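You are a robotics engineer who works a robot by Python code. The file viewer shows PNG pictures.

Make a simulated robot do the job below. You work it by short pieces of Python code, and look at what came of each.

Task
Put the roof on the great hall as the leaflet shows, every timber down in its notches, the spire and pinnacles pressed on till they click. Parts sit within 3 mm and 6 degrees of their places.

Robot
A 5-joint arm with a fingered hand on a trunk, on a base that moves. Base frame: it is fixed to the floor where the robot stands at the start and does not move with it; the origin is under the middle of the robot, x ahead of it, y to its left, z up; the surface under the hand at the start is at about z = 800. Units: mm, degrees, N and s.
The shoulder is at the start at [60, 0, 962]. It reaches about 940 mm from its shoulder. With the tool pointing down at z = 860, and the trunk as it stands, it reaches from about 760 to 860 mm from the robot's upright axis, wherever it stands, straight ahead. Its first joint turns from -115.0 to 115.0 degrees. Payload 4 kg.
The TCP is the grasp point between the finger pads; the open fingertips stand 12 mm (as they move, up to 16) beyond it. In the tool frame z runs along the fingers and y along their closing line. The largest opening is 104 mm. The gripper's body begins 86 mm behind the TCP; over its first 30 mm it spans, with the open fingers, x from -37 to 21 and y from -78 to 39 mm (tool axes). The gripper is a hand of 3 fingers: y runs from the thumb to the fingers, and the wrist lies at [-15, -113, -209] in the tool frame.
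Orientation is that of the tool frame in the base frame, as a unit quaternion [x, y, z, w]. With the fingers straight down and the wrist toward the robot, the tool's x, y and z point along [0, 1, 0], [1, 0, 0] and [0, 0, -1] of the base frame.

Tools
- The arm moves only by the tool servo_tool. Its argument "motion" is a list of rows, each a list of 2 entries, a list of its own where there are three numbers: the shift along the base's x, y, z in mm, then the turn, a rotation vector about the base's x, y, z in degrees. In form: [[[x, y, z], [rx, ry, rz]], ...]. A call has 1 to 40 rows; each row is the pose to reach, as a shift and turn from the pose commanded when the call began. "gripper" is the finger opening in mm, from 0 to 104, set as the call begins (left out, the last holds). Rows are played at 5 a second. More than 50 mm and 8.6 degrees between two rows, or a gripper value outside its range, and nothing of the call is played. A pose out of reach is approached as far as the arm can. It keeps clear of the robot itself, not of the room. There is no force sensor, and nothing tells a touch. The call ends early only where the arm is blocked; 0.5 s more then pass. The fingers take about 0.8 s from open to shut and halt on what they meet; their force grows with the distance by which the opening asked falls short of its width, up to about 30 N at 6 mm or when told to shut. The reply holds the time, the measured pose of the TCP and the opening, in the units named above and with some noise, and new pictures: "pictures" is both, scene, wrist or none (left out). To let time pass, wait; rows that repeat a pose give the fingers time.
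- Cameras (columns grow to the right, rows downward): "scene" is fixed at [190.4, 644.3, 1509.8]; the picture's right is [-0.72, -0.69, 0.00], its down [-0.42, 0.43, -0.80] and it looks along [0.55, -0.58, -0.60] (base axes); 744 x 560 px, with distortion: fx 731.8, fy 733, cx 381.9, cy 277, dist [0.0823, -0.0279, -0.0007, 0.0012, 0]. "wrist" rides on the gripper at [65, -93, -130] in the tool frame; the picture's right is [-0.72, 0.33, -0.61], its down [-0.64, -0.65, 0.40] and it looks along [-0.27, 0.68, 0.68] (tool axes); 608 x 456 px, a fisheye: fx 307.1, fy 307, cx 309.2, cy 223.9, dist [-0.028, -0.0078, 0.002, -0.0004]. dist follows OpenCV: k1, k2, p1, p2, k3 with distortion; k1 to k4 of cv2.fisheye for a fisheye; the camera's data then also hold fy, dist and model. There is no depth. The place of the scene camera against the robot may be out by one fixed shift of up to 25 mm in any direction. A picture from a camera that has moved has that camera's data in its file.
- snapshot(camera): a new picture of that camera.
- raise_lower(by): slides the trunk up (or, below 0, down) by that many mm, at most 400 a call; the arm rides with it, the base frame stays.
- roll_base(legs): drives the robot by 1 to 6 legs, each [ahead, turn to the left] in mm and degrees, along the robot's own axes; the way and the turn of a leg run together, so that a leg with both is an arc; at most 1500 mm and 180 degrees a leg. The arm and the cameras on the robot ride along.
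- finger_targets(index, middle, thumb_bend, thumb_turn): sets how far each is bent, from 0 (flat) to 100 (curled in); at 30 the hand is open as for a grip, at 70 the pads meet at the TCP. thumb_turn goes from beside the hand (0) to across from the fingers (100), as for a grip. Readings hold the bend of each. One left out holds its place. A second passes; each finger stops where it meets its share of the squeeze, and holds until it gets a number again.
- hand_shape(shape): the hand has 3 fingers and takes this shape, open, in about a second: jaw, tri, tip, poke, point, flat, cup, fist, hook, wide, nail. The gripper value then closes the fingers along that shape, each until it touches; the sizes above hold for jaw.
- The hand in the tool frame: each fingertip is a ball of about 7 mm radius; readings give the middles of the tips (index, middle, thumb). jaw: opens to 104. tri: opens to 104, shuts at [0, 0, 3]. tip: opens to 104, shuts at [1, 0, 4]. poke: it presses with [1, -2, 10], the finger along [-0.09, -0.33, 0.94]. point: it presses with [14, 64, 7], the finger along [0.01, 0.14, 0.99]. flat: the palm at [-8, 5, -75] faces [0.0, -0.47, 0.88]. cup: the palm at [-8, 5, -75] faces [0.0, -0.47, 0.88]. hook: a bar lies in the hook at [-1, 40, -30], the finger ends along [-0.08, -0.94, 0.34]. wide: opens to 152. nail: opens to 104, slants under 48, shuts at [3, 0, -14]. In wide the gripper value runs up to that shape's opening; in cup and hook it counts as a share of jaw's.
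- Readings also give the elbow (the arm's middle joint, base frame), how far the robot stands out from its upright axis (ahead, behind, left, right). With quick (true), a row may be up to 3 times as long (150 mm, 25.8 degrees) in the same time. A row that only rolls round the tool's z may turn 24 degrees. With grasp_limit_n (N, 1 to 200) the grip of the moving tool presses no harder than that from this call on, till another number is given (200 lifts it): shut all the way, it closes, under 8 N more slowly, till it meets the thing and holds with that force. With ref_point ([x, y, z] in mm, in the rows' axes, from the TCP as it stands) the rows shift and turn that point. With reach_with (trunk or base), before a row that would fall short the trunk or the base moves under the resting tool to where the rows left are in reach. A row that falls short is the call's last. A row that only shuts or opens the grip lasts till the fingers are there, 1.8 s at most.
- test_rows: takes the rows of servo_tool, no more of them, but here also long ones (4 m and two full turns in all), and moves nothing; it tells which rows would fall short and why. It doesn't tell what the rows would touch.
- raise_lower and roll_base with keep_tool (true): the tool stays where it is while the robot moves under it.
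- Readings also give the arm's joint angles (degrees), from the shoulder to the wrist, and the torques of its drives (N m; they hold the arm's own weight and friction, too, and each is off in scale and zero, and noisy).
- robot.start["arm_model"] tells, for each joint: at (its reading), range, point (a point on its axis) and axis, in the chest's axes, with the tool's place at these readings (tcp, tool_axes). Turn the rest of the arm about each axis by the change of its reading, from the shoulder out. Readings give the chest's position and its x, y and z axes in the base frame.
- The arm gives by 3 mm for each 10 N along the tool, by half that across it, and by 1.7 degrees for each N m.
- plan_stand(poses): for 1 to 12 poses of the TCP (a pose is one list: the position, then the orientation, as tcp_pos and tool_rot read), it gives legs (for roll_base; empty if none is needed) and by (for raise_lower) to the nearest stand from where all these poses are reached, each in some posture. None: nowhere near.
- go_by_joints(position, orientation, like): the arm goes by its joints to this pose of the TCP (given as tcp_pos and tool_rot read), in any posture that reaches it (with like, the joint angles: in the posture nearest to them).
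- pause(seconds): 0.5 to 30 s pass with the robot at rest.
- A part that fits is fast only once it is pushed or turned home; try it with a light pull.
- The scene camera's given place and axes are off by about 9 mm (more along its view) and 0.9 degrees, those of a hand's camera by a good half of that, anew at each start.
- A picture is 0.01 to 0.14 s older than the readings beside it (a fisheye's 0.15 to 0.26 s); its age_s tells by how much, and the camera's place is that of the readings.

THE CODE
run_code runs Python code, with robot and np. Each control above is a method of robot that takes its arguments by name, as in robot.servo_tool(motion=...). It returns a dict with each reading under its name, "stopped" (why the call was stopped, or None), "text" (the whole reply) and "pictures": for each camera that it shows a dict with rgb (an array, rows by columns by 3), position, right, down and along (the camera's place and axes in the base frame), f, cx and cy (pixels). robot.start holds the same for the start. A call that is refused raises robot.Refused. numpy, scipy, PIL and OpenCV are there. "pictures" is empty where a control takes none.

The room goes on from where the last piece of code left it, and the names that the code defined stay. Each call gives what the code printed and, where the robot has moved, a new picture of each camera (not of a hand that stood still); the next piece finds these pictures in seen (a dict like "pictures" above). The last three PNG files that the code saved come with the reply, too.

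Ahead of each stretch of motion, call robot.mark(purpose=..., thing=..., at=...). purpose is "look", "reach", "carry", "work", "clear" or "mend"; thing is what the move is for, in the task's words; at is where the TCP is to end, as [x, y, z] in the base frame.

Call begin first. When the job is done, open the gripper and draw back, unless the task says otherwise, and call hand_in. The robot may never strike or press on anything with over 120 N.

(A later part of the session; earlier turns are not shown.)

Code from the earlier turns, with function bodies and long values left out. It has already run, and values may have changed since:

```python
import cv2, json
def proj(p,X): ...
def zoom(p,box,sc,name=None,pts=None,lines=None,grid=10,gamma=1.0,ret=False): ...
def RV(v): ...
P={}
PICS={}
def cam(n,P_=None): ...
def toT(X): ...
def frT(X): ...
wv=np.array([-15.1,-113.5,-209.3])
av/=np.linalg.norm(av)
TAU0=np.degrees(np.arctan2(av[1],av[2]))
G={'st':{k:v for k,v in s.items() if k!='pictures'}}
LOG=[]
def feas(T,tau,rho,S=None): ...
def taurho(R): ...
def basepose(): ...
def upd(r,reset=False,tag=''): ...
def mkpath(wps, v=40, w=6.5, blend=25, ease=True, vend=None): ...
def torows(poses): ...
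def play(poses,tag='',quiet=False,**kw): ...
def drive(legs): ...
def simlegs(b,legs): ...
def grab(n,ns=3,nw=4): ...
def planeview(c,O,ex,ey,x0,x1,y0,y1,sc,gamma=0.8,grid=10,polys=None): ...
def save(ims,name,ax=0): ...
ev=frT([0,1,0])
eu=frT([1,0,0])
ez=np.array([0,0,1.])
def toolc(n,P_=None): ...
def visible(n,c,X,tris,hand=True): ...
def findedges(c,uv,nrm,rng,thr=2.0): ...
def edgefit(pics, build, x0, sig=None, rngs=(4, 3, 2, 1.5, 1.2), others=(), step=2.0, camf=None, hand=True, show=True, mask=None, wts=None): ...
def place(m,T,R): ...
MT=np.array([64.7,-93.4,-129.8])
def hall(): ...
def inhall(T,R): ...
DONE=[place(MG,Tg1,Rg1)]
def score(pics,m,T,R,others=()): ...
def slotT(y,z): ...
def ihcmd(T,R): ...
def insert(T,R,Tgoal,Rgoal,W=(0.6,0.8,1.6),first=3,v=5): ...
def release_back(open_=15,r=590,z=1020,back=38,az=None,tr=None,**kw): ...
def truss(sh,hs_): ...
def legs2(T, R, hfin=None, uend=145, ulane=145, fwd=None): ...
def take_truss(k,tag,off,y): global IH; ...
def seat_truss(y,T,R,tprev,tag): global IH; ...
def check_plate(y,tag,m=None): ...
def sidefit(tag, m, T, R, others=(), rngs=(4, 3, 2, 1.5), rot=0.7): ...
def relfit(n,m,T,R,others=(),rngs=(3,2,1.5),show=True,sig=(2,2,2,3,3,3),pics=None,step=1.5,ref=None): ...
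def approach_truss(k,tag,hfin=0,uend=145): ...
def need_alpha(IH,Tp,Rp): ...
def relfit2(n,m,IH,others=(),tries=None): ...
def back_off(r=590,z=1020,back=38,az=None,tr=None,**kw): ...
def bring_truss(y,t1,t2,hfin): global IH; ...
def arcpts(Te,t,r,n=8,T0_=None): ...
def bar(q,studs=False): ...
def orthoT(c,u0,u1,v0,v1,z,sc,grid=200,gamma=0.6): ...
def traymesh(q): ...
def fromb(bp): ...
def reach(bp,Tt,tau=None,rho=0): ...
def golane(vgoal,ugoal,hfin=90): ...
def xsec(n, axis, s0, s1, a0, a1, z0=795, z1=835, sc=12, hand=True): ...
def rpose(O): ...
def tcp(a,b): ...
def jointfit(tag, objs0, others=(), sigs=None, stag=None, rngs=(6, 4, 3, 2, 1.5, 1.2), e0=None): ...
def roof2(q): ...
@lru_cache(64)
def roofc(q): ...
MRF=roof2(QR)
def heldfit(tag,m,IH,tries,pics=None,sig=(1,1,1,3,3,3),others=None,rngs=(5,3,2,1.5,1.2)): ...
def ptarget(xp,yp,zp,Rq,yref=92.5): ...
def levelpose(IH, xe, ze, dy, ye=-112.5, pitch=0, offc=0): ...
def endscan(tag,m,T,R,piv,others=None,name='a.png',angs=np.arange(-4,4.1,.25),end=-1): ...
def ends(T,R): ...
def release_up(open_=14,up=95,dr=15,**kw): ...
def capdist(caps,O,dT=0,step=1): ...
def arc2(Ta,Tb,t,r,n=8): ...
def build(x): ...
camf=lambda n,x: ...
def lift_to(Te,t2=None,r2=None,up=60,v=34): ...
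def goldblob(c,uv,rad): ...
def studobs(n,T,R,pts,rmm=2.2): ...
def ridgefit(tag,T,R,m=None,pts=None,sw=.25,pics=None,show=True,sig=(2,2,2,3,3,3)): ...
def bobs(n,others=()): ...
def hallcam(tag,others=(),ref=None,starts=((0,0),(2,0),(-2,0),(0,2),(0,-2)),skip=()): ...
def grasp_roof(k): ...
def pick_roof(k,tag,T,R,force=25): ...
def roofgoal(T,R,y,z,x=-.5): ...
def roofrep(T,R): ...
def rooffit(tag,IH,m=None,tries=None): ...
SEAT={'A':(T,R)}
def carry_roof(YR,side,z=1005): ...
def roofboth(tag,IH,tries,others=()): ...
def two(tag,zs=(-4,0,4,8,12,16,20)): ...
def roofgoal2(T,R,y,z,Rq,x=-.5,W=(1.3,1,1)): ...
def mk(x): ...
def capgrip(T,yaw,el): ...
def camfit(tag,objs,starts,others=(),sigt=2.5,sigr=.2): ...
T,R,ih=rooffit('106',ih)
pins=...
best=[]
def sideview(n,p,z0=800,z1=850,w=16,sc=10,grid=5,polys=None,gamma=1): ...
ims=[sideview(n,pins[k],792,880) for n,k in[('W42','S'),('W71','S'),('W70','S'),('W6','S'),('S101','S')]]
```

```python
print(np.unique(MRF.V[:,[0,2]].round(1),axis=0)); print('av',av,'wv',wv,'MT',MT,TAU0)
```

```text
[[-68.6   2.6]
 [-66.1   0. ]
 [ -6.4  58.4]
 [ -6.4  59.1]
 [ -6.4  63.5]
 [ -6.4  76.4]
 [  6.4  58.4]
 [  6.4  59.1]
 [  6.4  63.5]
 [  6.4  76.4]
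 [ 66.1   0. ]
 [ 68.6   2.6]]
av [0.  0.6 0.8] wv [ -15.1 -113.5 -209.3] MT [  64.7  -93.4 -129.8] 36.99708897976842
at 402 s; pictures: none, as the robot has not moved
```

```python
am=robot.start['arm_model']; 
for j in (am['joints'] if 'joints' in am else am): print(j)
seenl=set()
for l in LOG:
    st=l[1]
    if st['finger_gap']<20:
        k=tuple(np.round(np.array(st['fingertips']).ravel(),1))
        if k not in seenl: seenl.add(k); print(st['t'],st['finger_gap'],st['fingertips'],st['bend'])
print(G['st']['stands out'],G['st']['trunk travel left (down, up)'])
```

```text
at
range
point
axis
slides
tcp
tool_axes
8.6 12.8 [[6.6, 13.9, 3.4], [-11.6, 15.5, 4.3], [0.5, -15.7, 3.3]] [64.0, 64.0, 65.0, 100.0]
11.2 0.0 [[6.7, 7.2, 5.2], [-11.2, 8.5, 3.5], [-0.2, -7.2, 3.1]] [68.0, 70.0, 70.0, 100.0]
12.9 0.0 [[6.9, 6.3, 5.2], [-11.2, 8.5, 3.5], [-0.6, -8.5, 2.4]] [69.0, 70.0, 70.0, 100.0]
14.4 0.0 [[4.8, 6.7, 3.4], [-11.0, 7.0, 1.8], [0.0, -7.5, 2.3]] [69.0, 70.0, 70.0, 100.0]
15.9 0.0 [[4.8, 6.7, 3.4], [-11.2, 7.3, 4.4], [0.0, -7.5, 2.3]] [69.0, 70.0, 70.0, 100.0]
22.1 0.0 [[4.1, 5.7, 3.7], [-10.7, 7.3, 2.9], [0.0, -7.5, 2.3]] [70.0, 70.0, 70.0, 100.0]
24.5 0.0 [[4.1, 5.7, 3.7], [-10.7, 7.3, 2.9], [-1.7, -7.2, 3.1]] [70.0, 70.0, 70.0, 100.0]
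25.8 0.0 [[4.1, 5.7, 3.7], [-10.4, 7.4, 4.6], [-0.2, -7.1, 3.1]] [70.0, 70.0, 70.0, 100.0]
29.1 15.6 [[6.4, 14.0, 4.9], [-10.6, 13.6, 4.5], [-0.3, -15.8, 3.4]] [64.0, 65.0, 64.0, 100.0]
38.1 13.1 [[6.9, 12.2, 3.4], [-11.3, 12.8, 3.9], [-0.3, -14.2, 2.9]] [66.0, 66.0, 65.0, 100.0]
40.8 2.3 [[5.9, 7.0, 3.2], [-11.7, 6.6, 4.2], [0.3, -7.7, 1.9]] [70.0, 70.0, 69.0, 100.0]
43.8 2.3 [[5.3, 7.3, 3.7], [-11.7, 6.6, 4.2], [0.5, -7.3, 1.8]] [70.0, 70.0, 69.0, 100.0]
54.0 2.1 [[4.6, 5.8, 3.6], [-11.5, 5.7, 2.2], [-0.9, -8.0, 2.5]] [70.0, 70.0, 69.0, 100.0]
58.6 2.3 [[6.1, 5.9, 2.9], [-11.5, 5.7, 2.2], [-0.9, -8.0, 2.5]] [70.0, 70.0, 69.0, 100.0]
59.8 1.3 [[6.1, 5.9, 2.9], [-11.5, 5.7, 2.2], [0.9, -7.7, 3.1]] [70.0, 70.0, 69.0, 100.0]
65.3 16.0 [[6.4, 13.7, 3.9], [-10.9, 13.3, 3.2], [1.1, -14.9, 3.2]] [64.0, 65.0, 64.0, 100.0]
77.4 11.2 [[5.6, 13.4, 3.7], [-11.1, 13.0, 3.5], [0.4, -14.0, 3.1]] [65.0, 66.0, 66.0, 100.0]
79.6 0.0 [[5.9, 7.2, 3.4], [-11.0, 6.9, 4.1], [-0.3, -7.8, 2.5]] [70.0, 70.0, 70.0, 100.0]
82.5 0.0 [[5.1, 7.4, 4.3], [-11.0, 6.9, 4.1], [0.0, -7.1, 2.7]] [70.0, 70.0, 70.0, 100.0]
90.8 0.0 [[5.1, 7.4, 4.3], [-11.0, 6.9, 4.1], [-0.9, -6.6, 3.3]] [70.0, 70.0, 70.0, 100.0]
95.0 0.0 [[4.8, 6.1, 3.7], [-11.0, 6.9, 4.1], [0.3, -6.9, 4.1]] [70.0, 70.0, 70.0, 100.0]
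101.7 15.0 [[5.5, 14.5, 3.3], [-11.1, 15.7, 3.6], [0.4, -16.1, 3.0]] [64.0, 64.0, 64.0, 100.0]
111.0 11.2 [[6.0, 13.4, 4.7], [-11.3, 13.2, 4.3], [-0.2, -14.4, 3.5]] [66.0, 66.0, 66.0, 100.0]
113.7 0.9 [[6.6, 7.0, 4.5], [-10.9, 6.7, 3.8], [-0.1, -8.1, 2.6]] [70.0, 70.0, 69.0, 100.0]
116.6 0.1 [[5.1, 6.2, 4.0], [-10.9, 6.7, 3.8], [-0.1, -8.1, 2.6]] [70.0, 70.0, 70.0, 100.0]
124.0 0.1 [[5.1, 6.2, 4.0], [-11.2, 6.1, 4.1], [-0.1, -8.1, 2.6]] [70.0, 70.0, 70.0, 100.0]
136.1 14.5 [[5.0, 14.5, 3.6], [-11.0, 15.1, 3.8], [-0.4, -16.7, 3.1]] [64.0, 64.0, 64.0, 100.0]
144.8 12.0 [[5.6, 12.9, 4.5], [-10.9, 12.1, 3.7], [-0.5, -13.7, 2.7]] [66.0, 66.0, 65.0, 100.0]
146.9 1.9 [[6.1, 7.1, 3.7], [-11.3, 8.3, 3.0], [0.2, -8.3, 2.5]] [70.0, 70.0, 69.0, 100.0]
149.7 1.7 [[5.6, 7.5, 4.7], [-11.7, 6.4, 3.0], [-0.6, -8.3, 1.9]] [70.0, 70.0, 69.0, 100.0]
156.5 1.5 [[6.9, 5.5, 3.9], [-10.8, 7.3, 4.0], [0.8, -7.6, 4.0]] [70.0, 70.0, 69.0, 100.0]
162.2 1.0 [[3.7, 6.2, 3.3], [-11.0, 6.1, 3.1], [-0.1, -8.1, 2.2]] [70.0, 70.0, 69.0, 100.0]
164.8 2.0 [[4.6, 5.7, 3.1], [-9.8, 6.9, 3.4], [-1.9, -6.6, 2.0]] [70.0, 70.0, 69.0, 100.0]
165.5 1.0 [[5.8, 5.8, 3.5], [-11.3, 7.3, 2.9], [-1.9, -6.6, 2.0]] [71.0, 70.0, 69.0, 100.0]
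166.6 1.0 [[5.8, 5.8, 3.5], [-11.3, 7.3, 2.9], [0.0, -7.8, 2.2]] [71.0, 70.0, 69.0, 100.0]
169.4 1.2 [[5.8, 5.8, 3.5], [-11.3, 7.3, 2.9], [-0.2, -7.3, 1.5]] [70.0, 70.0, 69.0, 100.0]
170.8 17.1 [[6.4, 14.8, 4.2], [-11.1, 14.9, 2.6], [-0.5, -14.9, 3.1]] [64.0, 65.0, 64.0, 100.0]
185.1 13.1 [[5.8, 13.3, 4.2], [-10.8, 12.3, 4.1], [-0.2, -13.7, 3.0]] [66.0, 65.0, 65.0, 100.0]
187.2 1.6 [[6.2, 5.7, 4.1], [-10.6, 6.1, 3.9], [0.1, -8.7, 3.2]] [70.0, 70.0, 69.0, 100.0]
189.7 0.2 [[6.2, 5.7, 4.1], [-10.6, 6.1, 3.9], [-0.2, -7.6, 2.0]] [70.0, 70.0, 69.0, 100.0]
197.2 0.7 [[5.3, 6.2, 2.3], [-8.8, 7.1, 3.6], [-1.3, -7.2, 1.5]] [71.0, 70.0, 69.0, 100.0]
198.9 0.0 [[5.5, 5.7, 2.9], [-11.1, 5.3, 3.9], [1.1, -7.4, 2.2]] [70.0, 70.0, 69.0, 100.0]
204.6 0.3 [[6.4, 6.0, 2.9], [-11.1, 5.3, 3.9], [-0.1, -6.9, 2.2]] [71.0, 70.0, 69.0, 100.0]
210.2 16.4 [[5.6, 14.8, 4.1], [-11.2, 14.7, 4.2], [-0.2, -15.2, 1.6]] [64.0, 64.0, 63.0, 100.0]
219.8 18.6 [[6.4, 18.4, 4.2], [-10.5, 18.2, 3.9], [-1.2, -17.9, 3.1]] [61.0, 62.0, 64.0, 100.0]
222.2 11.6 [[6.1, 11.8, 3.6], [-11.7, 11.9, 3.0], [1.0, -13.6, 3.1]] [66.0, 67.0, 65.0, 100.0]
223.0 2.9 [[5.7, 5.8, 3.8], [-10.7, 7.5, 4.4], [0.7, -9.5, 3.6]] [70.0, 70.0, 68.0, 100.0]
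225.4 1.5 [[8.8, 5.7, 3.7], [-10.4, 7.9, 4.6], [1.2, -8.5, 3.2]] [70.0, 69.0, 69.0, 100.0]
230.7 0.9 [[3.9, 7.0, 3.8], [-10.6, 7.0, 4.8], [-0.2, -7.4, 3.7]] [70.0, 70.0, 69.0, 100.0]
232.0 1.0 [[3.9, 7.0, 3.8], [-10.6, 7.0, 4.8], [0.7, -8.3, 2.2]] [70.0, 70.0, 69.0, 100.0]
233.8 2.9 [[8.1, 5.8, 3.0], [-10.1, 9.0, 4.1], [-1.7, -7.7, 1.4]] [71.0, 69.0, 68.0, 100.0]
236.3 2.5 [[5.6, 6.9, 4.2], [-11.2, 9.0, 3.5], [-0.6, -8.9, 2.1]] [70.0, 70.0, 69.0, 100.0]
239.4 2.3 [[5.6, 6.9, 4.2], [-10.9, 7.0, 4.4], [1.2, -8.0, 1.8]] [70.0, 70.0, 69.0, 100.0]
243.5 13.4 [[6.0, 13.2, 4.6], [-12.0, 13.7, 3.1], [0.5, -13.9, 2.8]] [65.0, 65.0, 65.0, 100.0]
259.3 13.4 [[6.0, 13.2, 4.6], [-12.1, 12.2, 4.3], [0.5, -13.9, 2.8]] [65.0, 66.0, 65.0, 100.0]
260.3 3.3 [[6.0, 5.7, 3.6], [-10.2, 7.1, 4.4], [-0.1, -10.4, 2.7]] [70.0, 70.0, 68.0, 100.0]
267.3 1.4 [[6.0, 5.7, 3.6], [-10.9, 6.9, 3.0], [-0.2, -8.0, 2.2]] [70.0, 70.0, 69.0, 100.0]
277.6 1.6 [[6.8, 6.2, 3.6], [-11.1, 7.1, 3.9], [-0.2, -8.0, 2.2]] [70.0, 70.0, 69.0, 100.0]
279.2 1.6 [[6.8, 6.2, 3.6], [-11.1, 7.1, 3.9], [0.9, -9.1, 1.9]] [70.0, 70.0, 68.0, 100.0]
280.7 1.6 [[6.8, 6.2, 3.6], [-11.0, 7.2, 2.5], [0.9, -9.1, 1.9]] [70.0, 70.0, 68.0, 100.0]
282.4 1.6 [[7.0, 7.2, 4.4], [-11.0, 7.2, 2.5], [0.8, -8.3, 1.0]] [70.0, 70.0, 69.0, 100.0]
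285.1 18.0 [[5.7, 15.5, 4.2], [-10.4, 15.2, 4.5], [0.7, -16.7, 2.4]] [64.0, 64.0, 63.0, 100.0]
292.4 6.1 [[5.4, 7.3, 3.5], [-11.2, 7.3, 3.1], [0.0, -10.9, 2.5]] [70.0, 70.0, 66.0, 100.0]
294.7 4.6 [[5.4, 7.3, 3.5], [-10.0, 6.4, 3.7], [1.4, -10.4, 1.6]] [70.0, 70.0, 67.0, 100.0]
298.1 4.6 [[5.4, 7.3, 3.5], [-11.5, 6.7, 2.7], [1.4, -10.4, 1.6]] [70.0, 70.0, 67.0, 100.0]
299.5 3.9 [[7.5, 6.8, 4.0], [-11.0, 7.2, 1.9], [1.4, -10.4, 1.6]] [70.0, 70.0, 67.0, 100.0]
301.0 3.9 [[7.8, 7.1, 4.1], [-11.0, 7.2, 1.9], [1.4, -10.4, 1.6]] [70.0, 70.0, 67.0, 100.0]
304.0 4.3 [[6.4, 6.9, 4.4], [-11.0, 7.2, 1.9], [1.4, -10.4, 1.6]] [70.0, 70.0, 67.0, 100.0]
313.2 10.7 [[5.2, 11.0, 2.9], [-11.6, 12.0, 3.6], [0.1, -11.9, 1.6]] [68.0, 67.0, 66.0, 100.0]
316.1 9.9 [[5.3, 10.4, 2.0], [-9.5, 10.6, 2.8], [0.1, -11.9, 1.6]] [68.0, 67.0, 66.0, 100.0]
317.6 9.9 [[5.3, 10.4, 2.0], [-10.7, 11.3, 3.2], [0.1, -11.9, 1.6]] [68.0, 67.0, 66.0, 100.0]
320.5 10.5 [[5.3, 10.4, 2.0], [-11.5, 10.1, 3.2], [0.1, -11.9, 1.6]] [68.0, 68.0, 66.0, 100.0]
330.9 10.8 [[2.0, 10.7, 2.7], [-11.5, 10.1, 2.6], [-0.4, -12.0, 2.3]] [68.0, 69.0, 65.0, 100.0]
333.4 9.1 [[1.9, 10.6, 4.0], [-10.8, 8.9, 2.8], [1.3, -12.8, 1.9]] [67.0, 70.0, 65.0, 100.0]
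333.9 9.3 [[1.9, 10.6, 4.0], [-11.1, 8.0, 2.2], [3.9, -12.2, 2.1]] [67.0, 70.0, 65.0, 100.0]
334.8 10.6 [[7.0, 10.7, 3.8], [-11.2, 12.1, 3.4], [-0.9, -12.0, 1.6]] [68.0, 66.0, 65.0, 100.0]
338.4 10.0 [[7.4, 10.7, 3.7], [-11.2, 12.1, 3.4], [0.2, -12.9, 3.0]] [68.0, 67.0, 66.0, 100.0]
339.9 10.3 [[6.3, 11.1, 3.4], [-10.4, 10.7, 2.7], [0.2, -12.9, 3.0]] [67.0, 67.0, 66.0, 100.0]
373.4 10.2 [[6.0, 10.0, 3.8], [-10.9, 12.1, 4.3], [-0.2, -12.7, 2.7]] [67.0, 66.0, 66.0, 100.0]
378.1 9.8 [[6.0, 10.0, 3.8], [-10.9, 12.1, 4.3], [-0.6, -12.9, 3.0]] [67.0, 67.0, 66.0, 100.0]
388.4 8.4 [[6.0, 10.0, 3.8], [-10.7, 11.0, 3.3], [0.1, -11.7, 2.7]] [67.0, 67.0, 66.0, 100.0]
392.9 8.5 [[6.8, 9.9, 3.9], [-10.7, 11.0, 3.3], [0.1, -12.3, 2.9]] [68.0, 67.0, 66.0, 100.0]
402.0 9.4 [[6.8, 9.9, 3.9], [-11.1, 10.5, 2.7], [0.1, -12.3, 2.9]] [68.0, 68.0, 66.0, 100.0]
[286.0, 286.0, 326.0, 503.0] [-555.0, 435.0]
at 402 s; pictures: none, as the robot has not moved
```

```python
for k,v in am.items(): print(k,v)
print(G['st']['text'])
```

```text
at [1.1, -2.85, 0.0, 96.51, 0.0, 49.35, -0.9]
range [[-112.0, 112.0], [-18.0, 155.0], [0.0, 0.0], [2.0, 147.0], [0.0, 0.0], [-115.0, 115.0], [-172.0, 172.0]]
point [[60.0, -0.1, -99.9], [60.0, -0.1, 0.1], [54.9, 0.0, 101.7], [80.4, -0.5, 340.9], [196.0, -2.7, 370.9], [436.7, -7.3, 355.6], [478.8, -8.1, 299.6]]
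axis [[0.0, 0.0001, -1.0], [0.0191, 0.9998, 0.0001], [0.0, 0.0, 0.0], [0.0191, 0.9998, 0.0001], [0.0, 0.0, 0.0], [0.0191, 0.9998, 0.0001], [0.6016, -0.0115, -0.7987]]
slides [False, False, False, False, False, False, False]
tcp [550.2, 5.1, 146.2]
tool_axes [[0.0066, 0.9999, -0.0093], [1.0, -0.0066, -0.0002], [-0.0002, -0.0093, -1.0]]
t: 402.0
tcp_pos: [574.2, 359.3, 960.1]
tool_rot: [0.659, 0.749, -0.018, 0.072]
finger_gap: 9.4
shape: jaw
bend: [68.0, 68.0, 66.0, 100.0]
fingertips: [[6.8, 9.9, 3.9], [-11.1, 10.5, 2.7], [0.1, -12.3, 2.9]]
joint angles: [99.5, 2.0, 0.0, 131.8, 0.0, 4.8, -11.3]
joint torques: [0.81, -9.76, -0.32, -8.7, 0.02, -0.82, -0.01]
elbow: [166.4, 358.6, 1378.6]
joints allow a turn about the tool's z of: [0.0, 0.0]
trunk travel left (down, up): [-555.0, 435.0]
robot x, y, heading: [126.8, 300.9, 98.2]
stands out: [286.0, 286.0, 326.0, 503.0]
chest position: [125.1, 303.0, 1041.1]
chest axes: [[-0.1409, 0.99, 0.0], [-0.99, -0.1409, -0.0001], [-0.0001, 0.0, 1.0]]
at 402 s; pictures: none, as the robot has not moved
```

```python
def topview(n,z,x0,x1,y0,y1,sc,grid=100):
    c=cam(n); im=planeview(c,[0,0,z],eu,ev,x0,x1,y0,y1,sc,gamma=.6,grid=grid); im=np.ascontiguousarray(im); cv2.putText(im,n+' z=%d'%z,(60,40),0,.7,(0,255,0),2); return im
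save([topview('W102',0,-300,1200,100,2000,.5,200),topview('W103',0,-300,1200,100,2000,.5,200)],'a.png',1)
save([topview('W103',803.5,400,1150,200,700,1.2,50),topview('W106',803.5,400,1150,200,700,1.2,50)],'b.png',1)
```

```text
at 402 s; pictures: a.png, b.png
```

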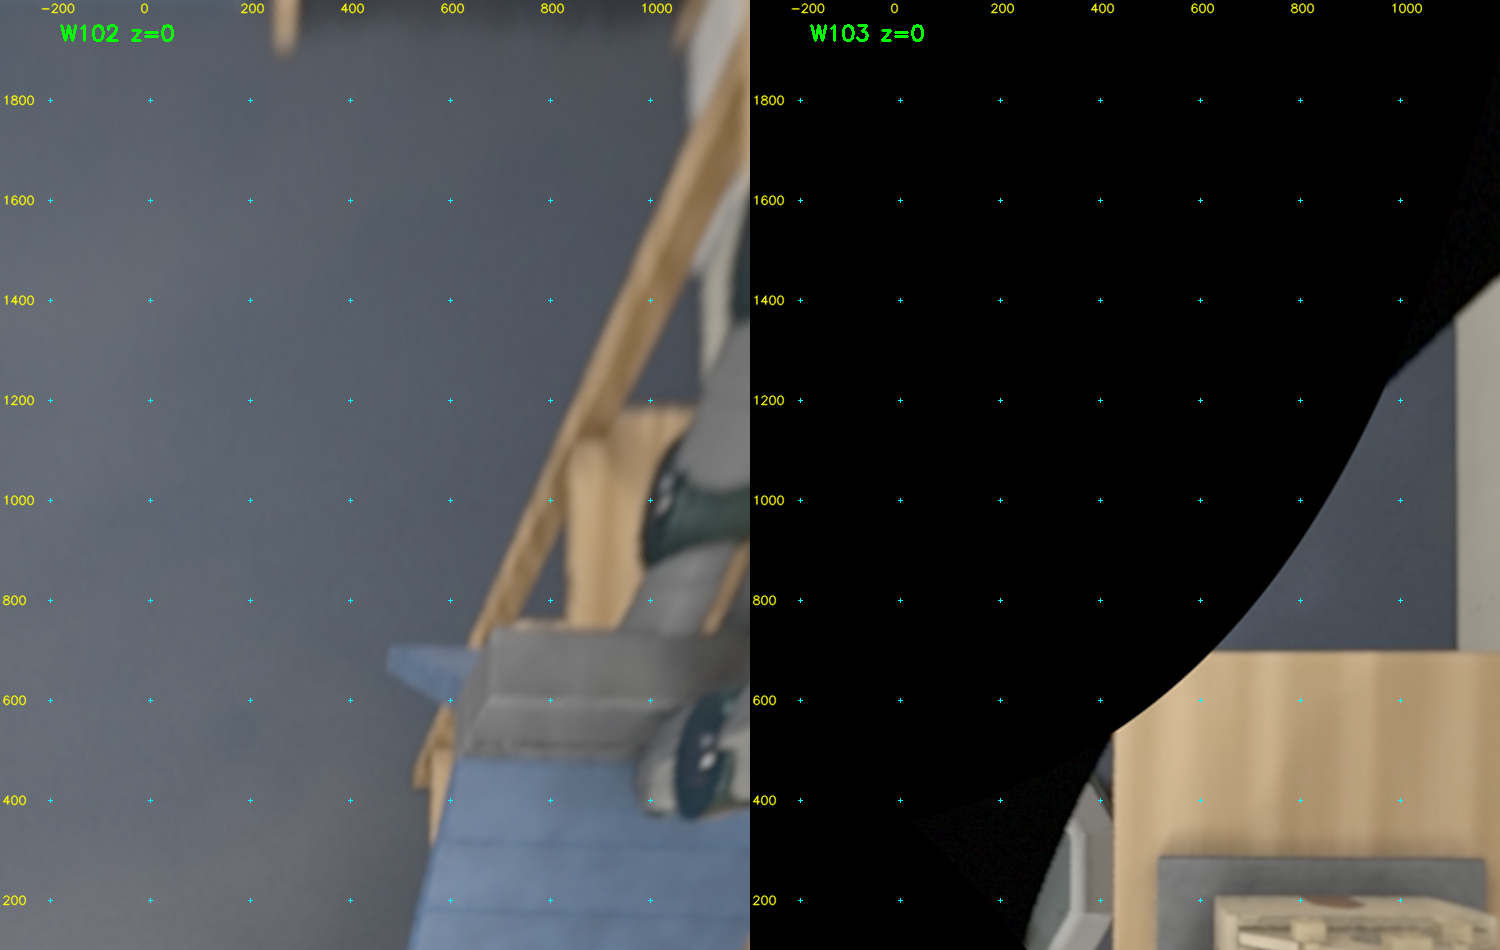

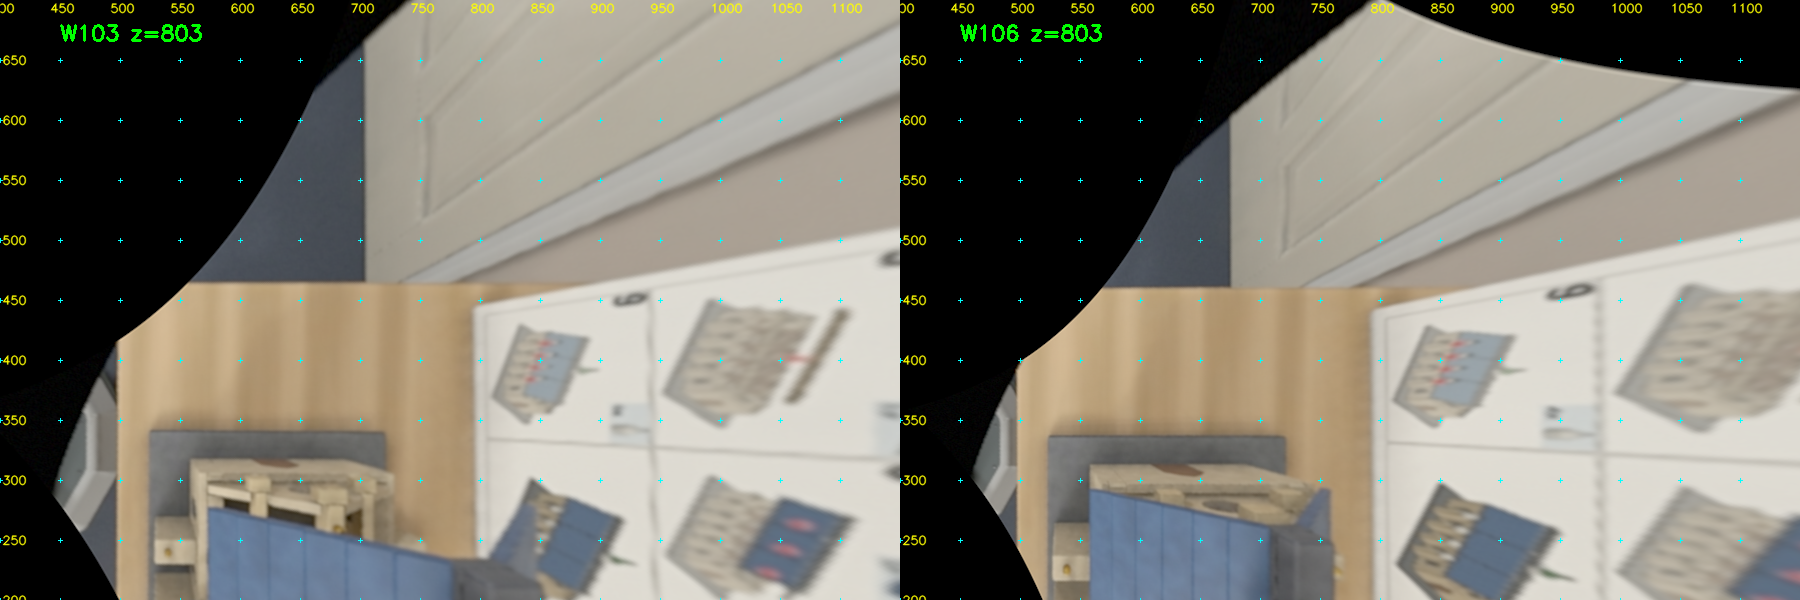

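```python
DONE.append(place(MRF,*SEAT['B']))
b=basepose(); dv=-300-b[1]; e=simlegs(b,[[dv,0]]); print(e)
SPT=np.r_[pins['S']+[1,0],1010.]; Te=SPT-frT(np.r_[e[:2]-b[:2],0]); print(toT(Te))
t,r,_=taurho(G['R']); T0_=G['T'].copy(); zt=G['R'][:,2]
ps=[(T0_,G['R'])]*2+mkpath([(T0_-zt*35,t,r),(Te,TAU0,0)],v=30,blend=20)
o=robot.test_rows(motion=torows(ps)); print(o['text'][:60],len(ps))
if 'every row' in o['text']:
    robot.mark(purpose='clear',thing='roof section',at=Te.tolist())
    play(ps,gripper=24)
    robot.mark(purpose='reach',thing='spire',at=[*SPT[:2],822]); G['thing']='spire'
    r_=robot.hand_shape(shape='tip'); upd(r_); print(r_['text']); grab('107')
```

```text
[ 167.1 -300.    90.1]
[ 671.8  186.1 1010. ]
every row is in reach
fingertips at the last pose, as now be 9
t=404.9 stop=None T=[ 639.6  278.4 1010.5] Tt=[ 672.1  186.7 1010.5] dT=[0.2 0.6 0.5] dR=[0.1 0.2 0.1] fk-dT=[ 0.6 -0.4 -1. ] fk-dR=[-0.   0.1 -0.1] gap=24.7 base=[166.2 282.6  90.1]
  q=[108.9, 9.7, 0.0, 111.2, 0.0, 22.4, 0.0] tq=[1.14, -14.56, -0.31, -9.81, 0.03, -0.82, -0.03] tips=[[6.3, 19.1, 4.9], [-10.3, 18.9, 3.2], [-0.3, -20.3, 2.9]]
t: 405.8
tcp_pos: [639.4, 278.0, 1010.4]
tool_rot: [0.77, 0.638, -0.001, 0.0]
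finger_gap: 100.2
shape: tip
bend: [31.0, 91.0, 30.0, 97.0]
fingertips: [[0.7, 56.4, 3.2], [-9.0, -3.1, -44.8], [0.5, -59.8, 2.3]]
joint angles: [109.0, 9.6, 0.0, 111.3, 0.0, 22.2, -0.1]
joint torques: [0.46, -14.17, -0.32, -10.3, 0.06, -0.71, 0.02]
elbow: [205.9, 348.1, 1370.7]
trunk travel left (down, up): [-555.0, 435.0]
robot x, y, heading: [126.8, 300.9, 98.2]
stands out: [286.0, 286.0, 326.0, 570.0]
chest position: [125.2, 303.0, 1041.1]
chest axes: [[-0.1409, 0.99, 0.0], [-0.99, -0.1409, 0.0], [0.0, 0.0, 1.0]]
at 406 s; pictures: scene, wrist
```

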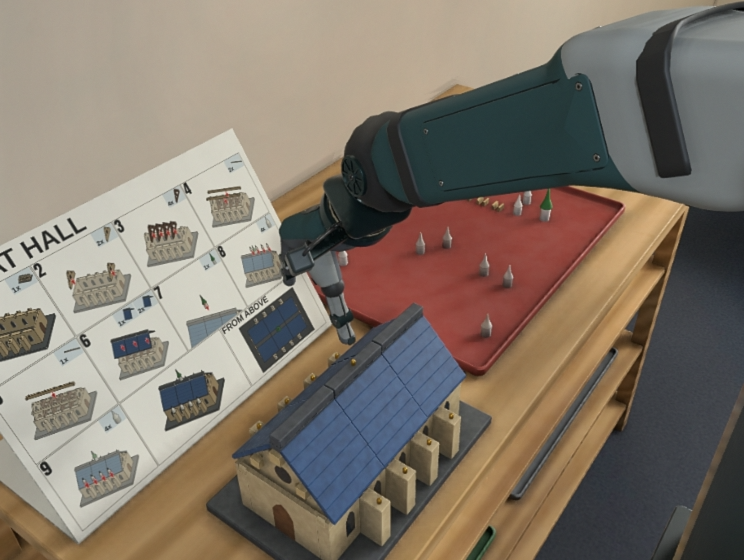

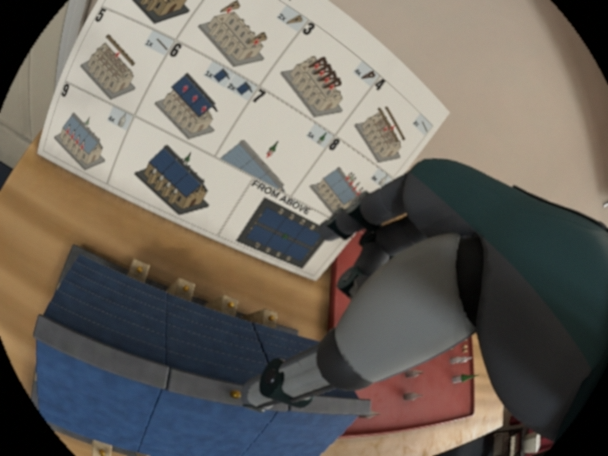

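```python
def revmesh(pr,n=24):
    a=np.arange(n)*2*np.pi/n; V=np.concatenate([np.c_[r*np.cos(a),r*np.sin(a),np.full(n,h)] for h,r in pr]); F=[]
    for k in range(len(pr)-1):
        for i in range(n): j=(i+1)%n; F+=[[k*n+i,k*n+j,(k+1)*n+j],[k*n+i,(k+1)*n+j,(k+1)*n+i]]
    return V,np.array(F)
def prof(q): r0,h0,r1,h2,r2,h3,r3=q; return [(0,r0),(h0,r0),(h0,r1),(h2,r2),(h3,r3)]
def silpar(c,T,R,pr,step=1.):
    # silhouette samples as (segment, fraction, angle, kind)
    C=R.T@(c['position']-T); az=np.arctan2(C[1],C[0]); D=np.hypot(C[0],C[1]); out=[]; lim=[]
    for k in(0,2,3):
        (h0,r0),(h1,r1)=pr[k],pr[k+1]; s=(r1-r0)/(h1-h0); cs=(r0+s*(C[2]-h0))/D; d=np.arccos(np.clip(cs,-1,1)); lim.append(d)
        if abs(cs)<1:
            for f in np.arange(.5,(h1-h0)/step)/((h1-h0)/step): out+=[(k,f,az+d,0),(k,f,az-d,0)]
    for a in np.linspace(-lim[0],lim[0],int(2*lim[0]*pr[0][1]/step)): out.append((0,0,az+a,1))
    for a in np.linspace(-lim[1],lim[1],int(2*lim[1]*pr[2][1]/step)): out.append((2,0,az+a,2))
    for a in np.linspace(lim[2],2*np.pi-lim[2],5)[1:-1]: out.append((3,1,az+a,3))
    return np.array(out)
def silpts(sp,T,R,pr,e=0):
    pr=np.array(pr,float); k=sp[:,0].astype(int); f=sp[:,1]+e*(sp[:,3]==0)*.02; a=sp[:,2]+e*(sp[:,3]>0)*.02; hr=pr[k]+(pr[k+1]-pr[k])*f[:,None]
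    return np.c_[hr[:,1]*np.cos(a),hr[:,1]*np.sin(a),hr[:,0]]@R.T+T
def silvis(n,c,sp,T,R,pr,others=(),hand=True):
    X=silpts(sp,T,R,pr); V,F=revmesh([(h,max(r-.25,.05)) for h,r in pr],16); tris=np.concatenate([(V@R.T+T)[F]]+[W_[m.F] for m,W_ in others]); return X,visible(n,c,X,tris,hand)
def revfit(pics,pose,x0,sig,rngs=(5,3,2,1.5,1.2),others=(),camf=None,hand=True,show=True,lip=.6,extra=None):
    # pose(n,x)->(T,R,profile)
    x0=np.array(x0,float); x=x0.copy(); camf=camf or (lambda n,x:cam(n)); sig=np.array(sig,float)
    for rng in rngs:
        data=[]
        for n in pics:
            c=camf(n,x); T,R,pr=pose(n,x); sp=silpar(c,T,R,pr); X,ok=silvis(n,c,sp,T,R,pr,others,hand); sp,X=sp[ok],X[ok]
            if len(sp)<3: continue
            uv=proj(c,X); t=proj(c,silpts(sp,T,R,pr,1))-uv; t/=np.linalg.norm(t,axis=1)[:,None]+1e-12; nr=np.c_[-t[:,1],t[:,0]]
            off,w=findedges(c,uv,nr,rng); w=w*np.where(sp[:,3]==2,lip,1)*min(1,np.sqrt(c['f']/np.linalg.norm(T-c['position'])/3)); data.append((n,sp,uv+nr*off[:,None],nr,w,off))
        def res(x): return np.concatenate([((proj(camf(n,x),silpts(sp,*pose(n,x)))-q)*nr).sum(1) for n,sp,q,nr,w,_ in data])
        W=np.concatenate([d[4] for d in data]); I=np.eye(len(x))
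        for it in range(2):
            r=res(x); J=np.stack([(res(x+I[j]*1e-2)-r)/1e-2 for j in range(len(x))],1)
            w=W**2/(1+(r/(0.35*rng))**2)/0.5**2; A=J.T@(J*w[:,None])+np.diag(1/sig**2); b=J.T@(w*r)+(x-x0)/sig**2
            if extra is not None: r2=extra(x); J2=np.stack([(extra(x+I[j]*1e-2)-r2)/1e-2 for j in range(len(x))],1); A=A+J2.T@J2; b=b+J2.T@r2
            x=x-np.linalg.solve(A,b)
    r=res(x); sd=np.sqrt(np.diag(np.linalg.inv(A))); sc=float(np.mean((W>0)*np.exp(-.5*(r/.6)**2)))
    if show: print('fit',np.round(x,2).tolist(),'+-',np.round(sd,2).tolist(),{d[0]:len(d[1]) for d in data},'score',round(sc,2))
    return x,sc
def revshow(n,T,R,pr,H=600,others=(),pad=12,gamma=.8,pts=None,c=None,all_=False):
    c=cam(n) if c is None else c; sp=silpar(c,T,R,pr); X,ok=silvis(n,c,sp,T,R,pr,others); uv=proj(c,X); t=proj(c,silpts(sp,T,R,pr,1))-uv; t/=np.linalg.norm(t,axis=1)[:,None]+1e-12
    ctr=(uv.min(0)+uv.max(0))/2; h=int((uv.max(0)-uv.min(0)).max()/2+pad); x0,y0=int(ctr[0]-h),int(ctr[1]-h)
    L=[(np.array([p-d*.25,p+d*.25]),(0,255,255) if o else (255,120,0)) for p,d,o in zip(uv,t,ok) if o or all_]
    return cv2.resize(zoom(c,(x0,y0,x0+2*h,y0+2*h),H/(2*h),lines=L,gamma=gamma,ret=True,pts=None if pts is None else proj(c,np.atleast_2d(pts))),(H,H))
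I3=np.eye(3)
views=[('W4','H'),('W71','B'),('W62','F'),('W71','C'),('W99','D'),('W99','E'),('W99','C'),('W42','D')]
q0=np.array([7,16,7.5,26.5,3,38.5,.7]); ky=dict(); pics=[]
for i,(n,k) in enumerate(views):
    x,sc=revfit([n],lambda n_,x:(np.r_[pins[k],806.5]+x,I3,prof(q0)),[0,0,0],[2,2,1],hand=False,show=False); T=np.r_[pins[k],806.5]+x
    x,sc=revfit([n],lambda n_,x:(T+x[:3],I3,prof(x[3:])),np.r_[0,0,0,q0],[1,1,1,1,1,1,2,1,2,.3],rngs=(2,1.5,1.2),hand=False,show=False); print(n,k,(T+x[:3]).round(1),x[3:].round(2),round(sc,2)); ky[i]=(n,T+x[:3],x[3:])
save([np.concatenate([revshow(ky[i][0],ky[i][1],I3,prof(ky[i][2]),H=450,pad=6) for i in rr_],1) for rr_ in((0,1,2,3),(4,5,6,7))],'a.png',0)
```

```text
W4 H [ 772.5 -324.1  805.1] [ 7.1 16.3  7.3 26.1  2.7 37.9  0.7] 0.82
W71 B [ 657.2 -109.7  805.7] [ 6.9 16.7  7.4 26.5  3.  38.3  0.9] 0.95
W62 F [877.5  22.9 806.6] [ 7.1 16.5  7.3 25.8  3.2 37.5  0.8] 0.88
W71 C [ 700.  -108.3  806.3] [ 7.1 16.6  7.4 26.4  3.  37.9  0.8] 0.93
W99 D [ 786.7 -123.7  806.1] [ 6.8 16.6  7.3 27.3  2.6 38.8  0.6] 0.75
W99 E [806.8 -81.1 805.5] [ 6.7 16.5  7.1 26.1  2.9 38.7  0.7] 0.85
W99 C [ 698.  -106.3  807.6] [ 7.2 16.7  7.5 26.4  3.  37.7  0.7] 0.84
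W42 D [ 787.8 -125.6  806.2] [ 7.1 16.3  7.4 26.1  3.  37.5  0.8] 0.94
at 406 s; pictures: a.png
```

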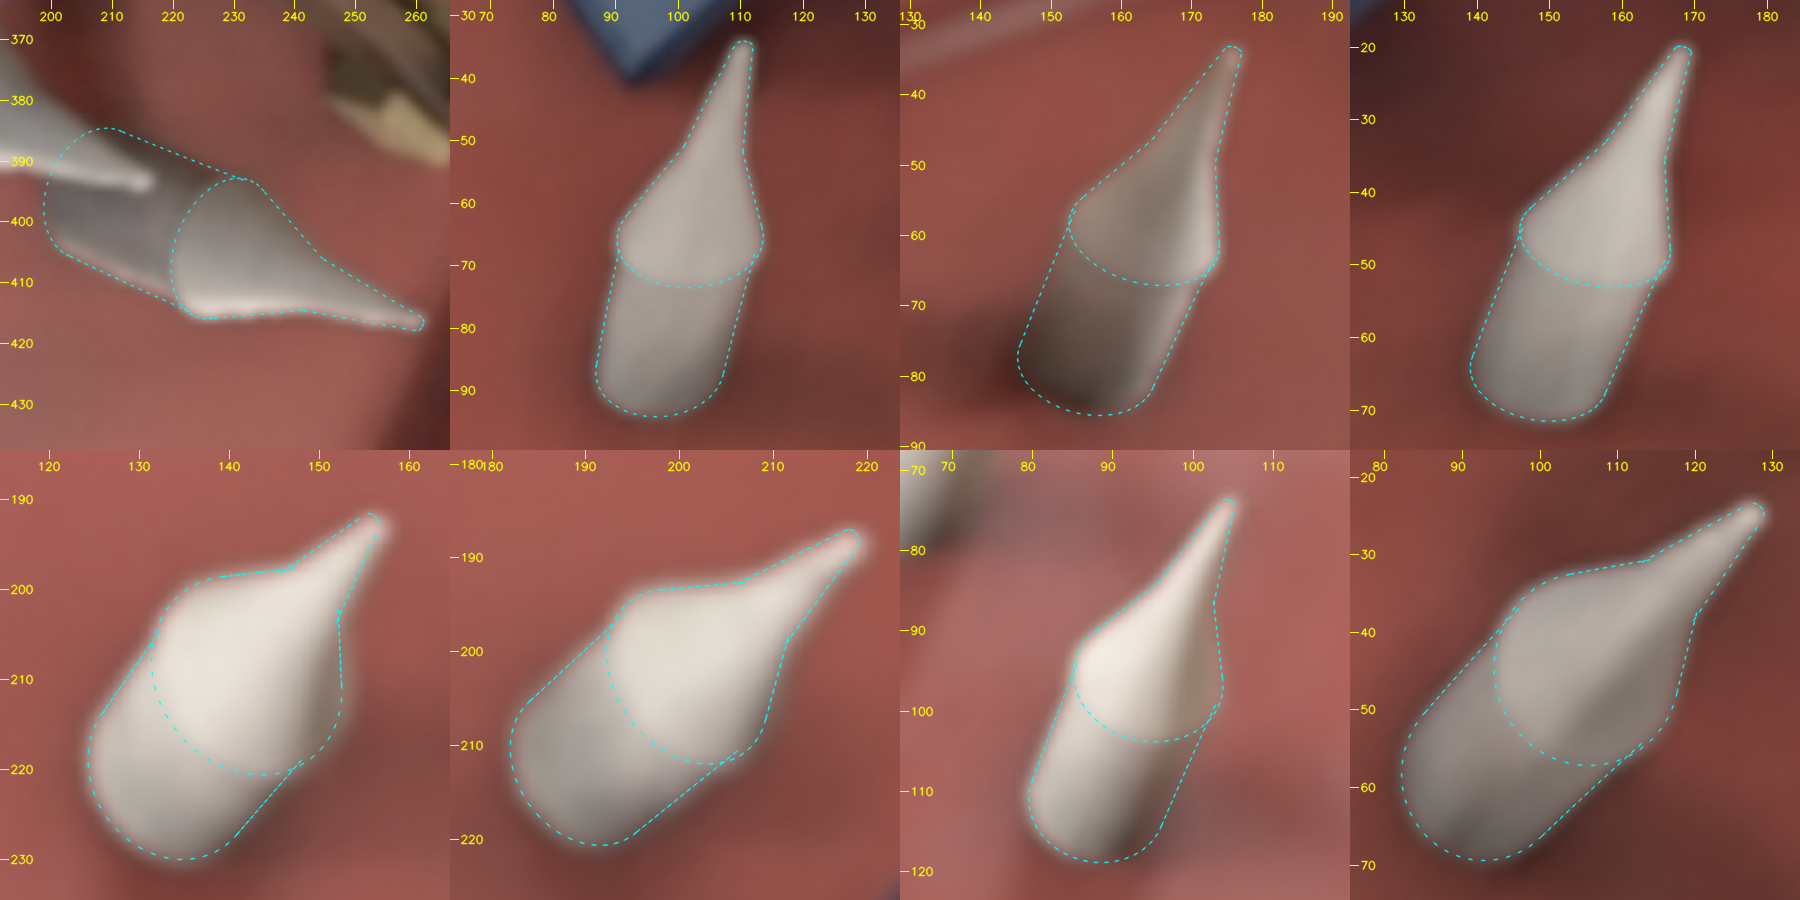

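```python
PRP=prof([7,16.4,7.35,26.3,2.95,38,.75])
q0=np.array([8,24,10,41,4,67.5,.7]); ky={}
for n in('W42','W6','W101','S101'):
    x,sc=revfit([n],lambda n_,x:(np.r_[pins['S'],806.5]+x,I3,prof(q0)),[0,0,0],[2,2,1],hand=False,show=False); T_=np.r_[pins['S'],806.5]+x
    x,sc=revfit([n],lambda n_,x:(T_+x[:3],I3,prof(x[3:])),np.r_[0,0,0,q0],[1,1,1,1,1,1,2,1,2,.3],rngs=(2,1.5,1.2),hand=False,show=False); print(n,(T_+x[:3]).round(1),x[3:].round(2),round(sc,2)); ky[n]=(T_+x[:3],x[3:])
save([revshow(n,ky[n][0],I3,prof(ky[n][1]),H=450,pad=6) for n in ky],'a.png',1)
hallcam('107')
for k in 'ACB':
    T_,R_=SEAT[k]; oth=[hall()]+[d for d in DONE if not np.allclose(d[1].mean(0),place(MRF,T_,R_)[1].mean(0))]
    x=edgefit(['W107','S107'],lambda x:[place(MRF,T_+x[:3],RV(x[3:])@R_)],np.zeros(6),sig=(1,1,1,1,1,1),rngs=(2,1.5,1.2),others=oth,show=False); print(k,*inhall(T_+x[:3],RV(x[3:])@R_))
robot.mark(purpose='reach',thing='spire',at=[*SPT[:2],822])
drive([[dv,0]]); grab('108')
```

```text
W42 [ 719.9 -302.8  804.5] [ 8.4 23.4 10.1 40.1  4.  66.9  0.4] 0.88
W6 [ 721.1 -302.5  805.1] [ 8.  23.5  9.8 40.3  4.  65.1  0.6] 0.9
W101 [ 718.9 -304.6  805.5] [ 8.3 23.8  9.7 41.   4.2 67.5  0.7] 0.83
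S101 [ 719.2 -300.5  806.7] [ 7.8 24.2 10.4 41.3  4.4 66.8  0.7] 0.89
hall score 0.7 studs 4 cam err [-0.1 -0.7  0.3] [0.3 0.  0.1] tool-cmd [-0.6 -2.6 -0.6]
A [ -0.5 -80.9   0.8] [-0.5 -0.6 -1.3]
C [ 0.1 -0.1  0.2] [-0.2 -0.6 -0.1]
B [ 0.2 79.9  0.4] [ 0.2 -0.6  0.2]
t=409.4 stop=None T=[ 720.5 -305.7 1009.3] Tt=[ 670.9 -403.  1009.3] dT=[0. 0. 0.] dR=[-0.1 -0.1 -0. ] fk-dT=[ 1.   0.2 -0.2] fk-dR=[0.1 0.1 0. ] gap=95.8 base=[ 167.1 -304.1   89.9]
  q=[109.0, 9.6, 0.0, 111.5, 0.0, 22.2, -0.1] tq=[0.55, -14.16, -0.36, -10.24, 0.03, -0.74, 0.02] tips=[[0.7, 56.4, 3.2], [-9.3, -3.7, -46.7], [0.5, -59.8, 2.3]]
at 414 s; pictures: scene, wrist, a.png
```

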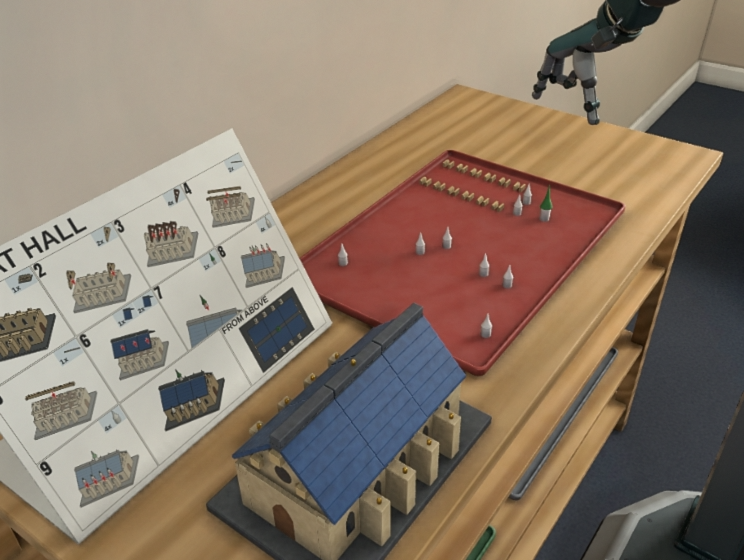

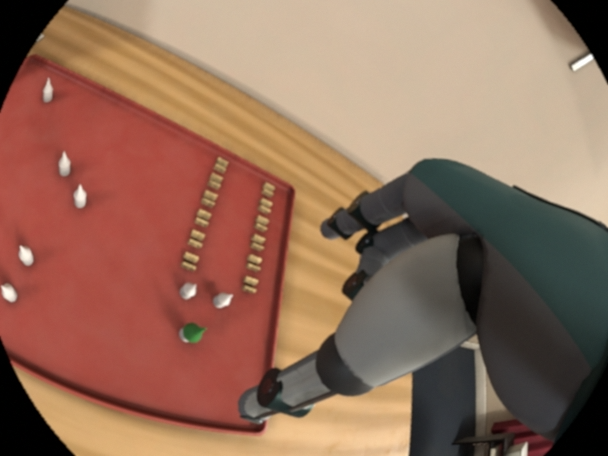

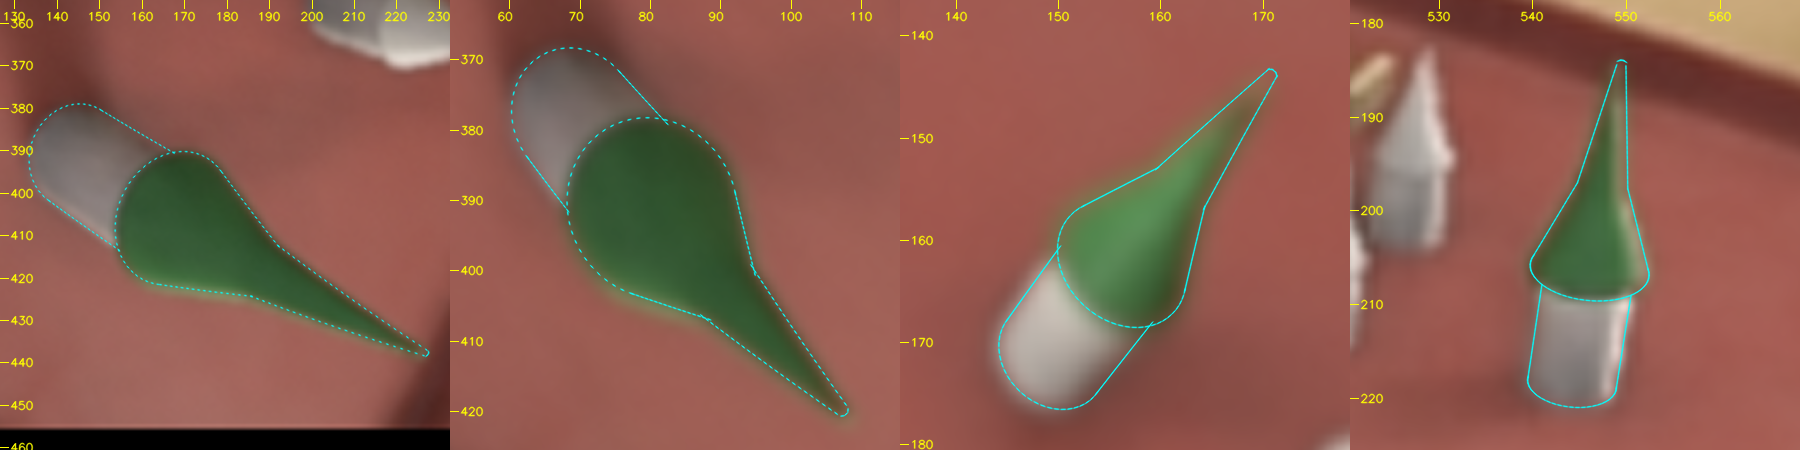

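```python
PRS=prof([8,23.8,10,40.6,4.05,66.7,.55]); ZF=806.0
def locate(n,k,sigz=.3,p=None,show=False,starts=((0,0),(2.5,0),(-2.5,0),(0,2.5),(0,-2.5)),hand=True):
    pr=PRS if k=='S' else PRP; p=pins[k] if p is None else p; out=[]
    for s_ in starts:
        T_=np.r_[p[:2]+s_,ZF]; x,sc=revfit([n],lambda n_,x:(T_+x,I3,pr),[0,0,0],[3,3,sigz],show=False,hand=hand); out.append((sc,T_+x))
        if sc>.8: break
    sc,T_=max(out,key=lambda o:o[0]); return T_,sc
for k in 'SGHBCDEF':
    T_,sc=locate('W108',k,hand=False); T2,sc2=locate('S108',k,hand=False); print(k,T_.round(1),round(sc,2),T2.round(1),round(sc2,2))
print(toolc('W108')[0]-G['T'])
for rho in(-7,7):
    R_=feas(np.r_[pins['S'],823],TAU0+2,rho); print(rho,R_.T@ez)
```

```text
S [ 721.2 -301.6  806. ] 0.68 [ 720.1 -301.9  806. ] 0.83
G [ 764.7 -284.5  806. ] 0.83 [ 763.7 -284.3  806. ] 0.92
H [ 773.8 -324.8  806. ] 0.82 [ 772.7 -324.8  806. ] 0.93
B [ 656.7 -110.2  806. ] 0.8 [ 656.2 -109.8  806. ] 0.89
C [ 700.1 -108.3  806. ] 0.82 [ 699.4 -108.2  806. ] 0.95
D [ 789.6 -125.8  806. ] 0.86 [ 788.4 -125.6  806. ] 0.9
E [809.7 -83.6 806. ] 0.91 [809.  -83.8 806. ] 0.95
F [878.2  22.5 806. ] 0.91 [877.7  22.2 806. ] 0.95
[ 0.3 -0.2  0.5]
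-7 [-0.1  0.  -1. ]
7 [ 0.1  0.  -1. ]
at 414 s; pictures: none, as the robot has not moved
```

```python
for k in 'SGHBCDEF':
    pins[k]=((locate('W108',k,hand=False)[0]+locate('S108',k,hand=False)[0])/2)[:2]
pins['A']=locate('S108','A',hand=False)[0][:2]
PC=np.array([.7,-.5,3.])   # middle of the pinch in the tool frame
def pinchT(Pt,t,r):
    T=np.array(Pt,float)
    for i in range(2): T=np.array(Pt,float)-feas(T,t,r)@PC
    return T
tS,rS=TAU0+2,7
Th=pinchT(np.r_[pins['S'],ZF+52],tS,rS)
PP=mkpath([(Th+[0,0,50],tS,rS),(Th,tS,rS)],v=32); print(len(PP))
play(PP,gripper=32); grab('109')
T_,sc=locate('W109','S'); T2,sc2=locate('S109','S',hand=False); print(T_,sc,T2,sc2); Tt_,Rt_=toolc('W109'); print('base in tool',Rt_.T@(T_-Tt_),'tool-cmd',Tt_-G['T'])
save([revshow('W109',T_,I3,PRS,H=900,pad=50,pts=[Tt_+Rt_@np.array(p) for p in G['st']['fingertips']],all_=True),revshow('S109',T2,I3,PRS,H=900,pad=30,pts=[Tt_+Rt_@np.array(p) for p in G['st']['fingertips']],all_=True)],'a.png',1)
```

```text
7
t=417.9 stop=None T=[ 720.5 -301.5  861.5] Tt=[ 671.5 -398.8  861.5] dT=[-0.3  1.2  0.5] dR=[0.  0.  0.3] fk-dT=[ 1.1 -0.4 -0.5] fk-dR=[-0.2 -0.  -0.1] gap=31.5 base=[ 167.2 -303.8   89.9]
  q=[109.1, 24.3, 0.0, 121.1, 0.0, -4.4, 6.8] tq=[0.5, -16.45, -0.31, -8.17, 0.04, -0.82, 0.0] tips=[[-0.3, 21.5, 3.8], [-9.3, -3.7, -46.7], [-0.3, -24.1, 3.4]]
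[ 720.6 -300.2  806.2] 0.7858955551436159 [ 720.1 -301.9  806. ] 0.8320846283857753
base in tool [-3.4 -2.5 54. ] tool-cmd [ 0.3  1.6 -0.6]
at 418 s; pictures: scene, wrist, a.png
```

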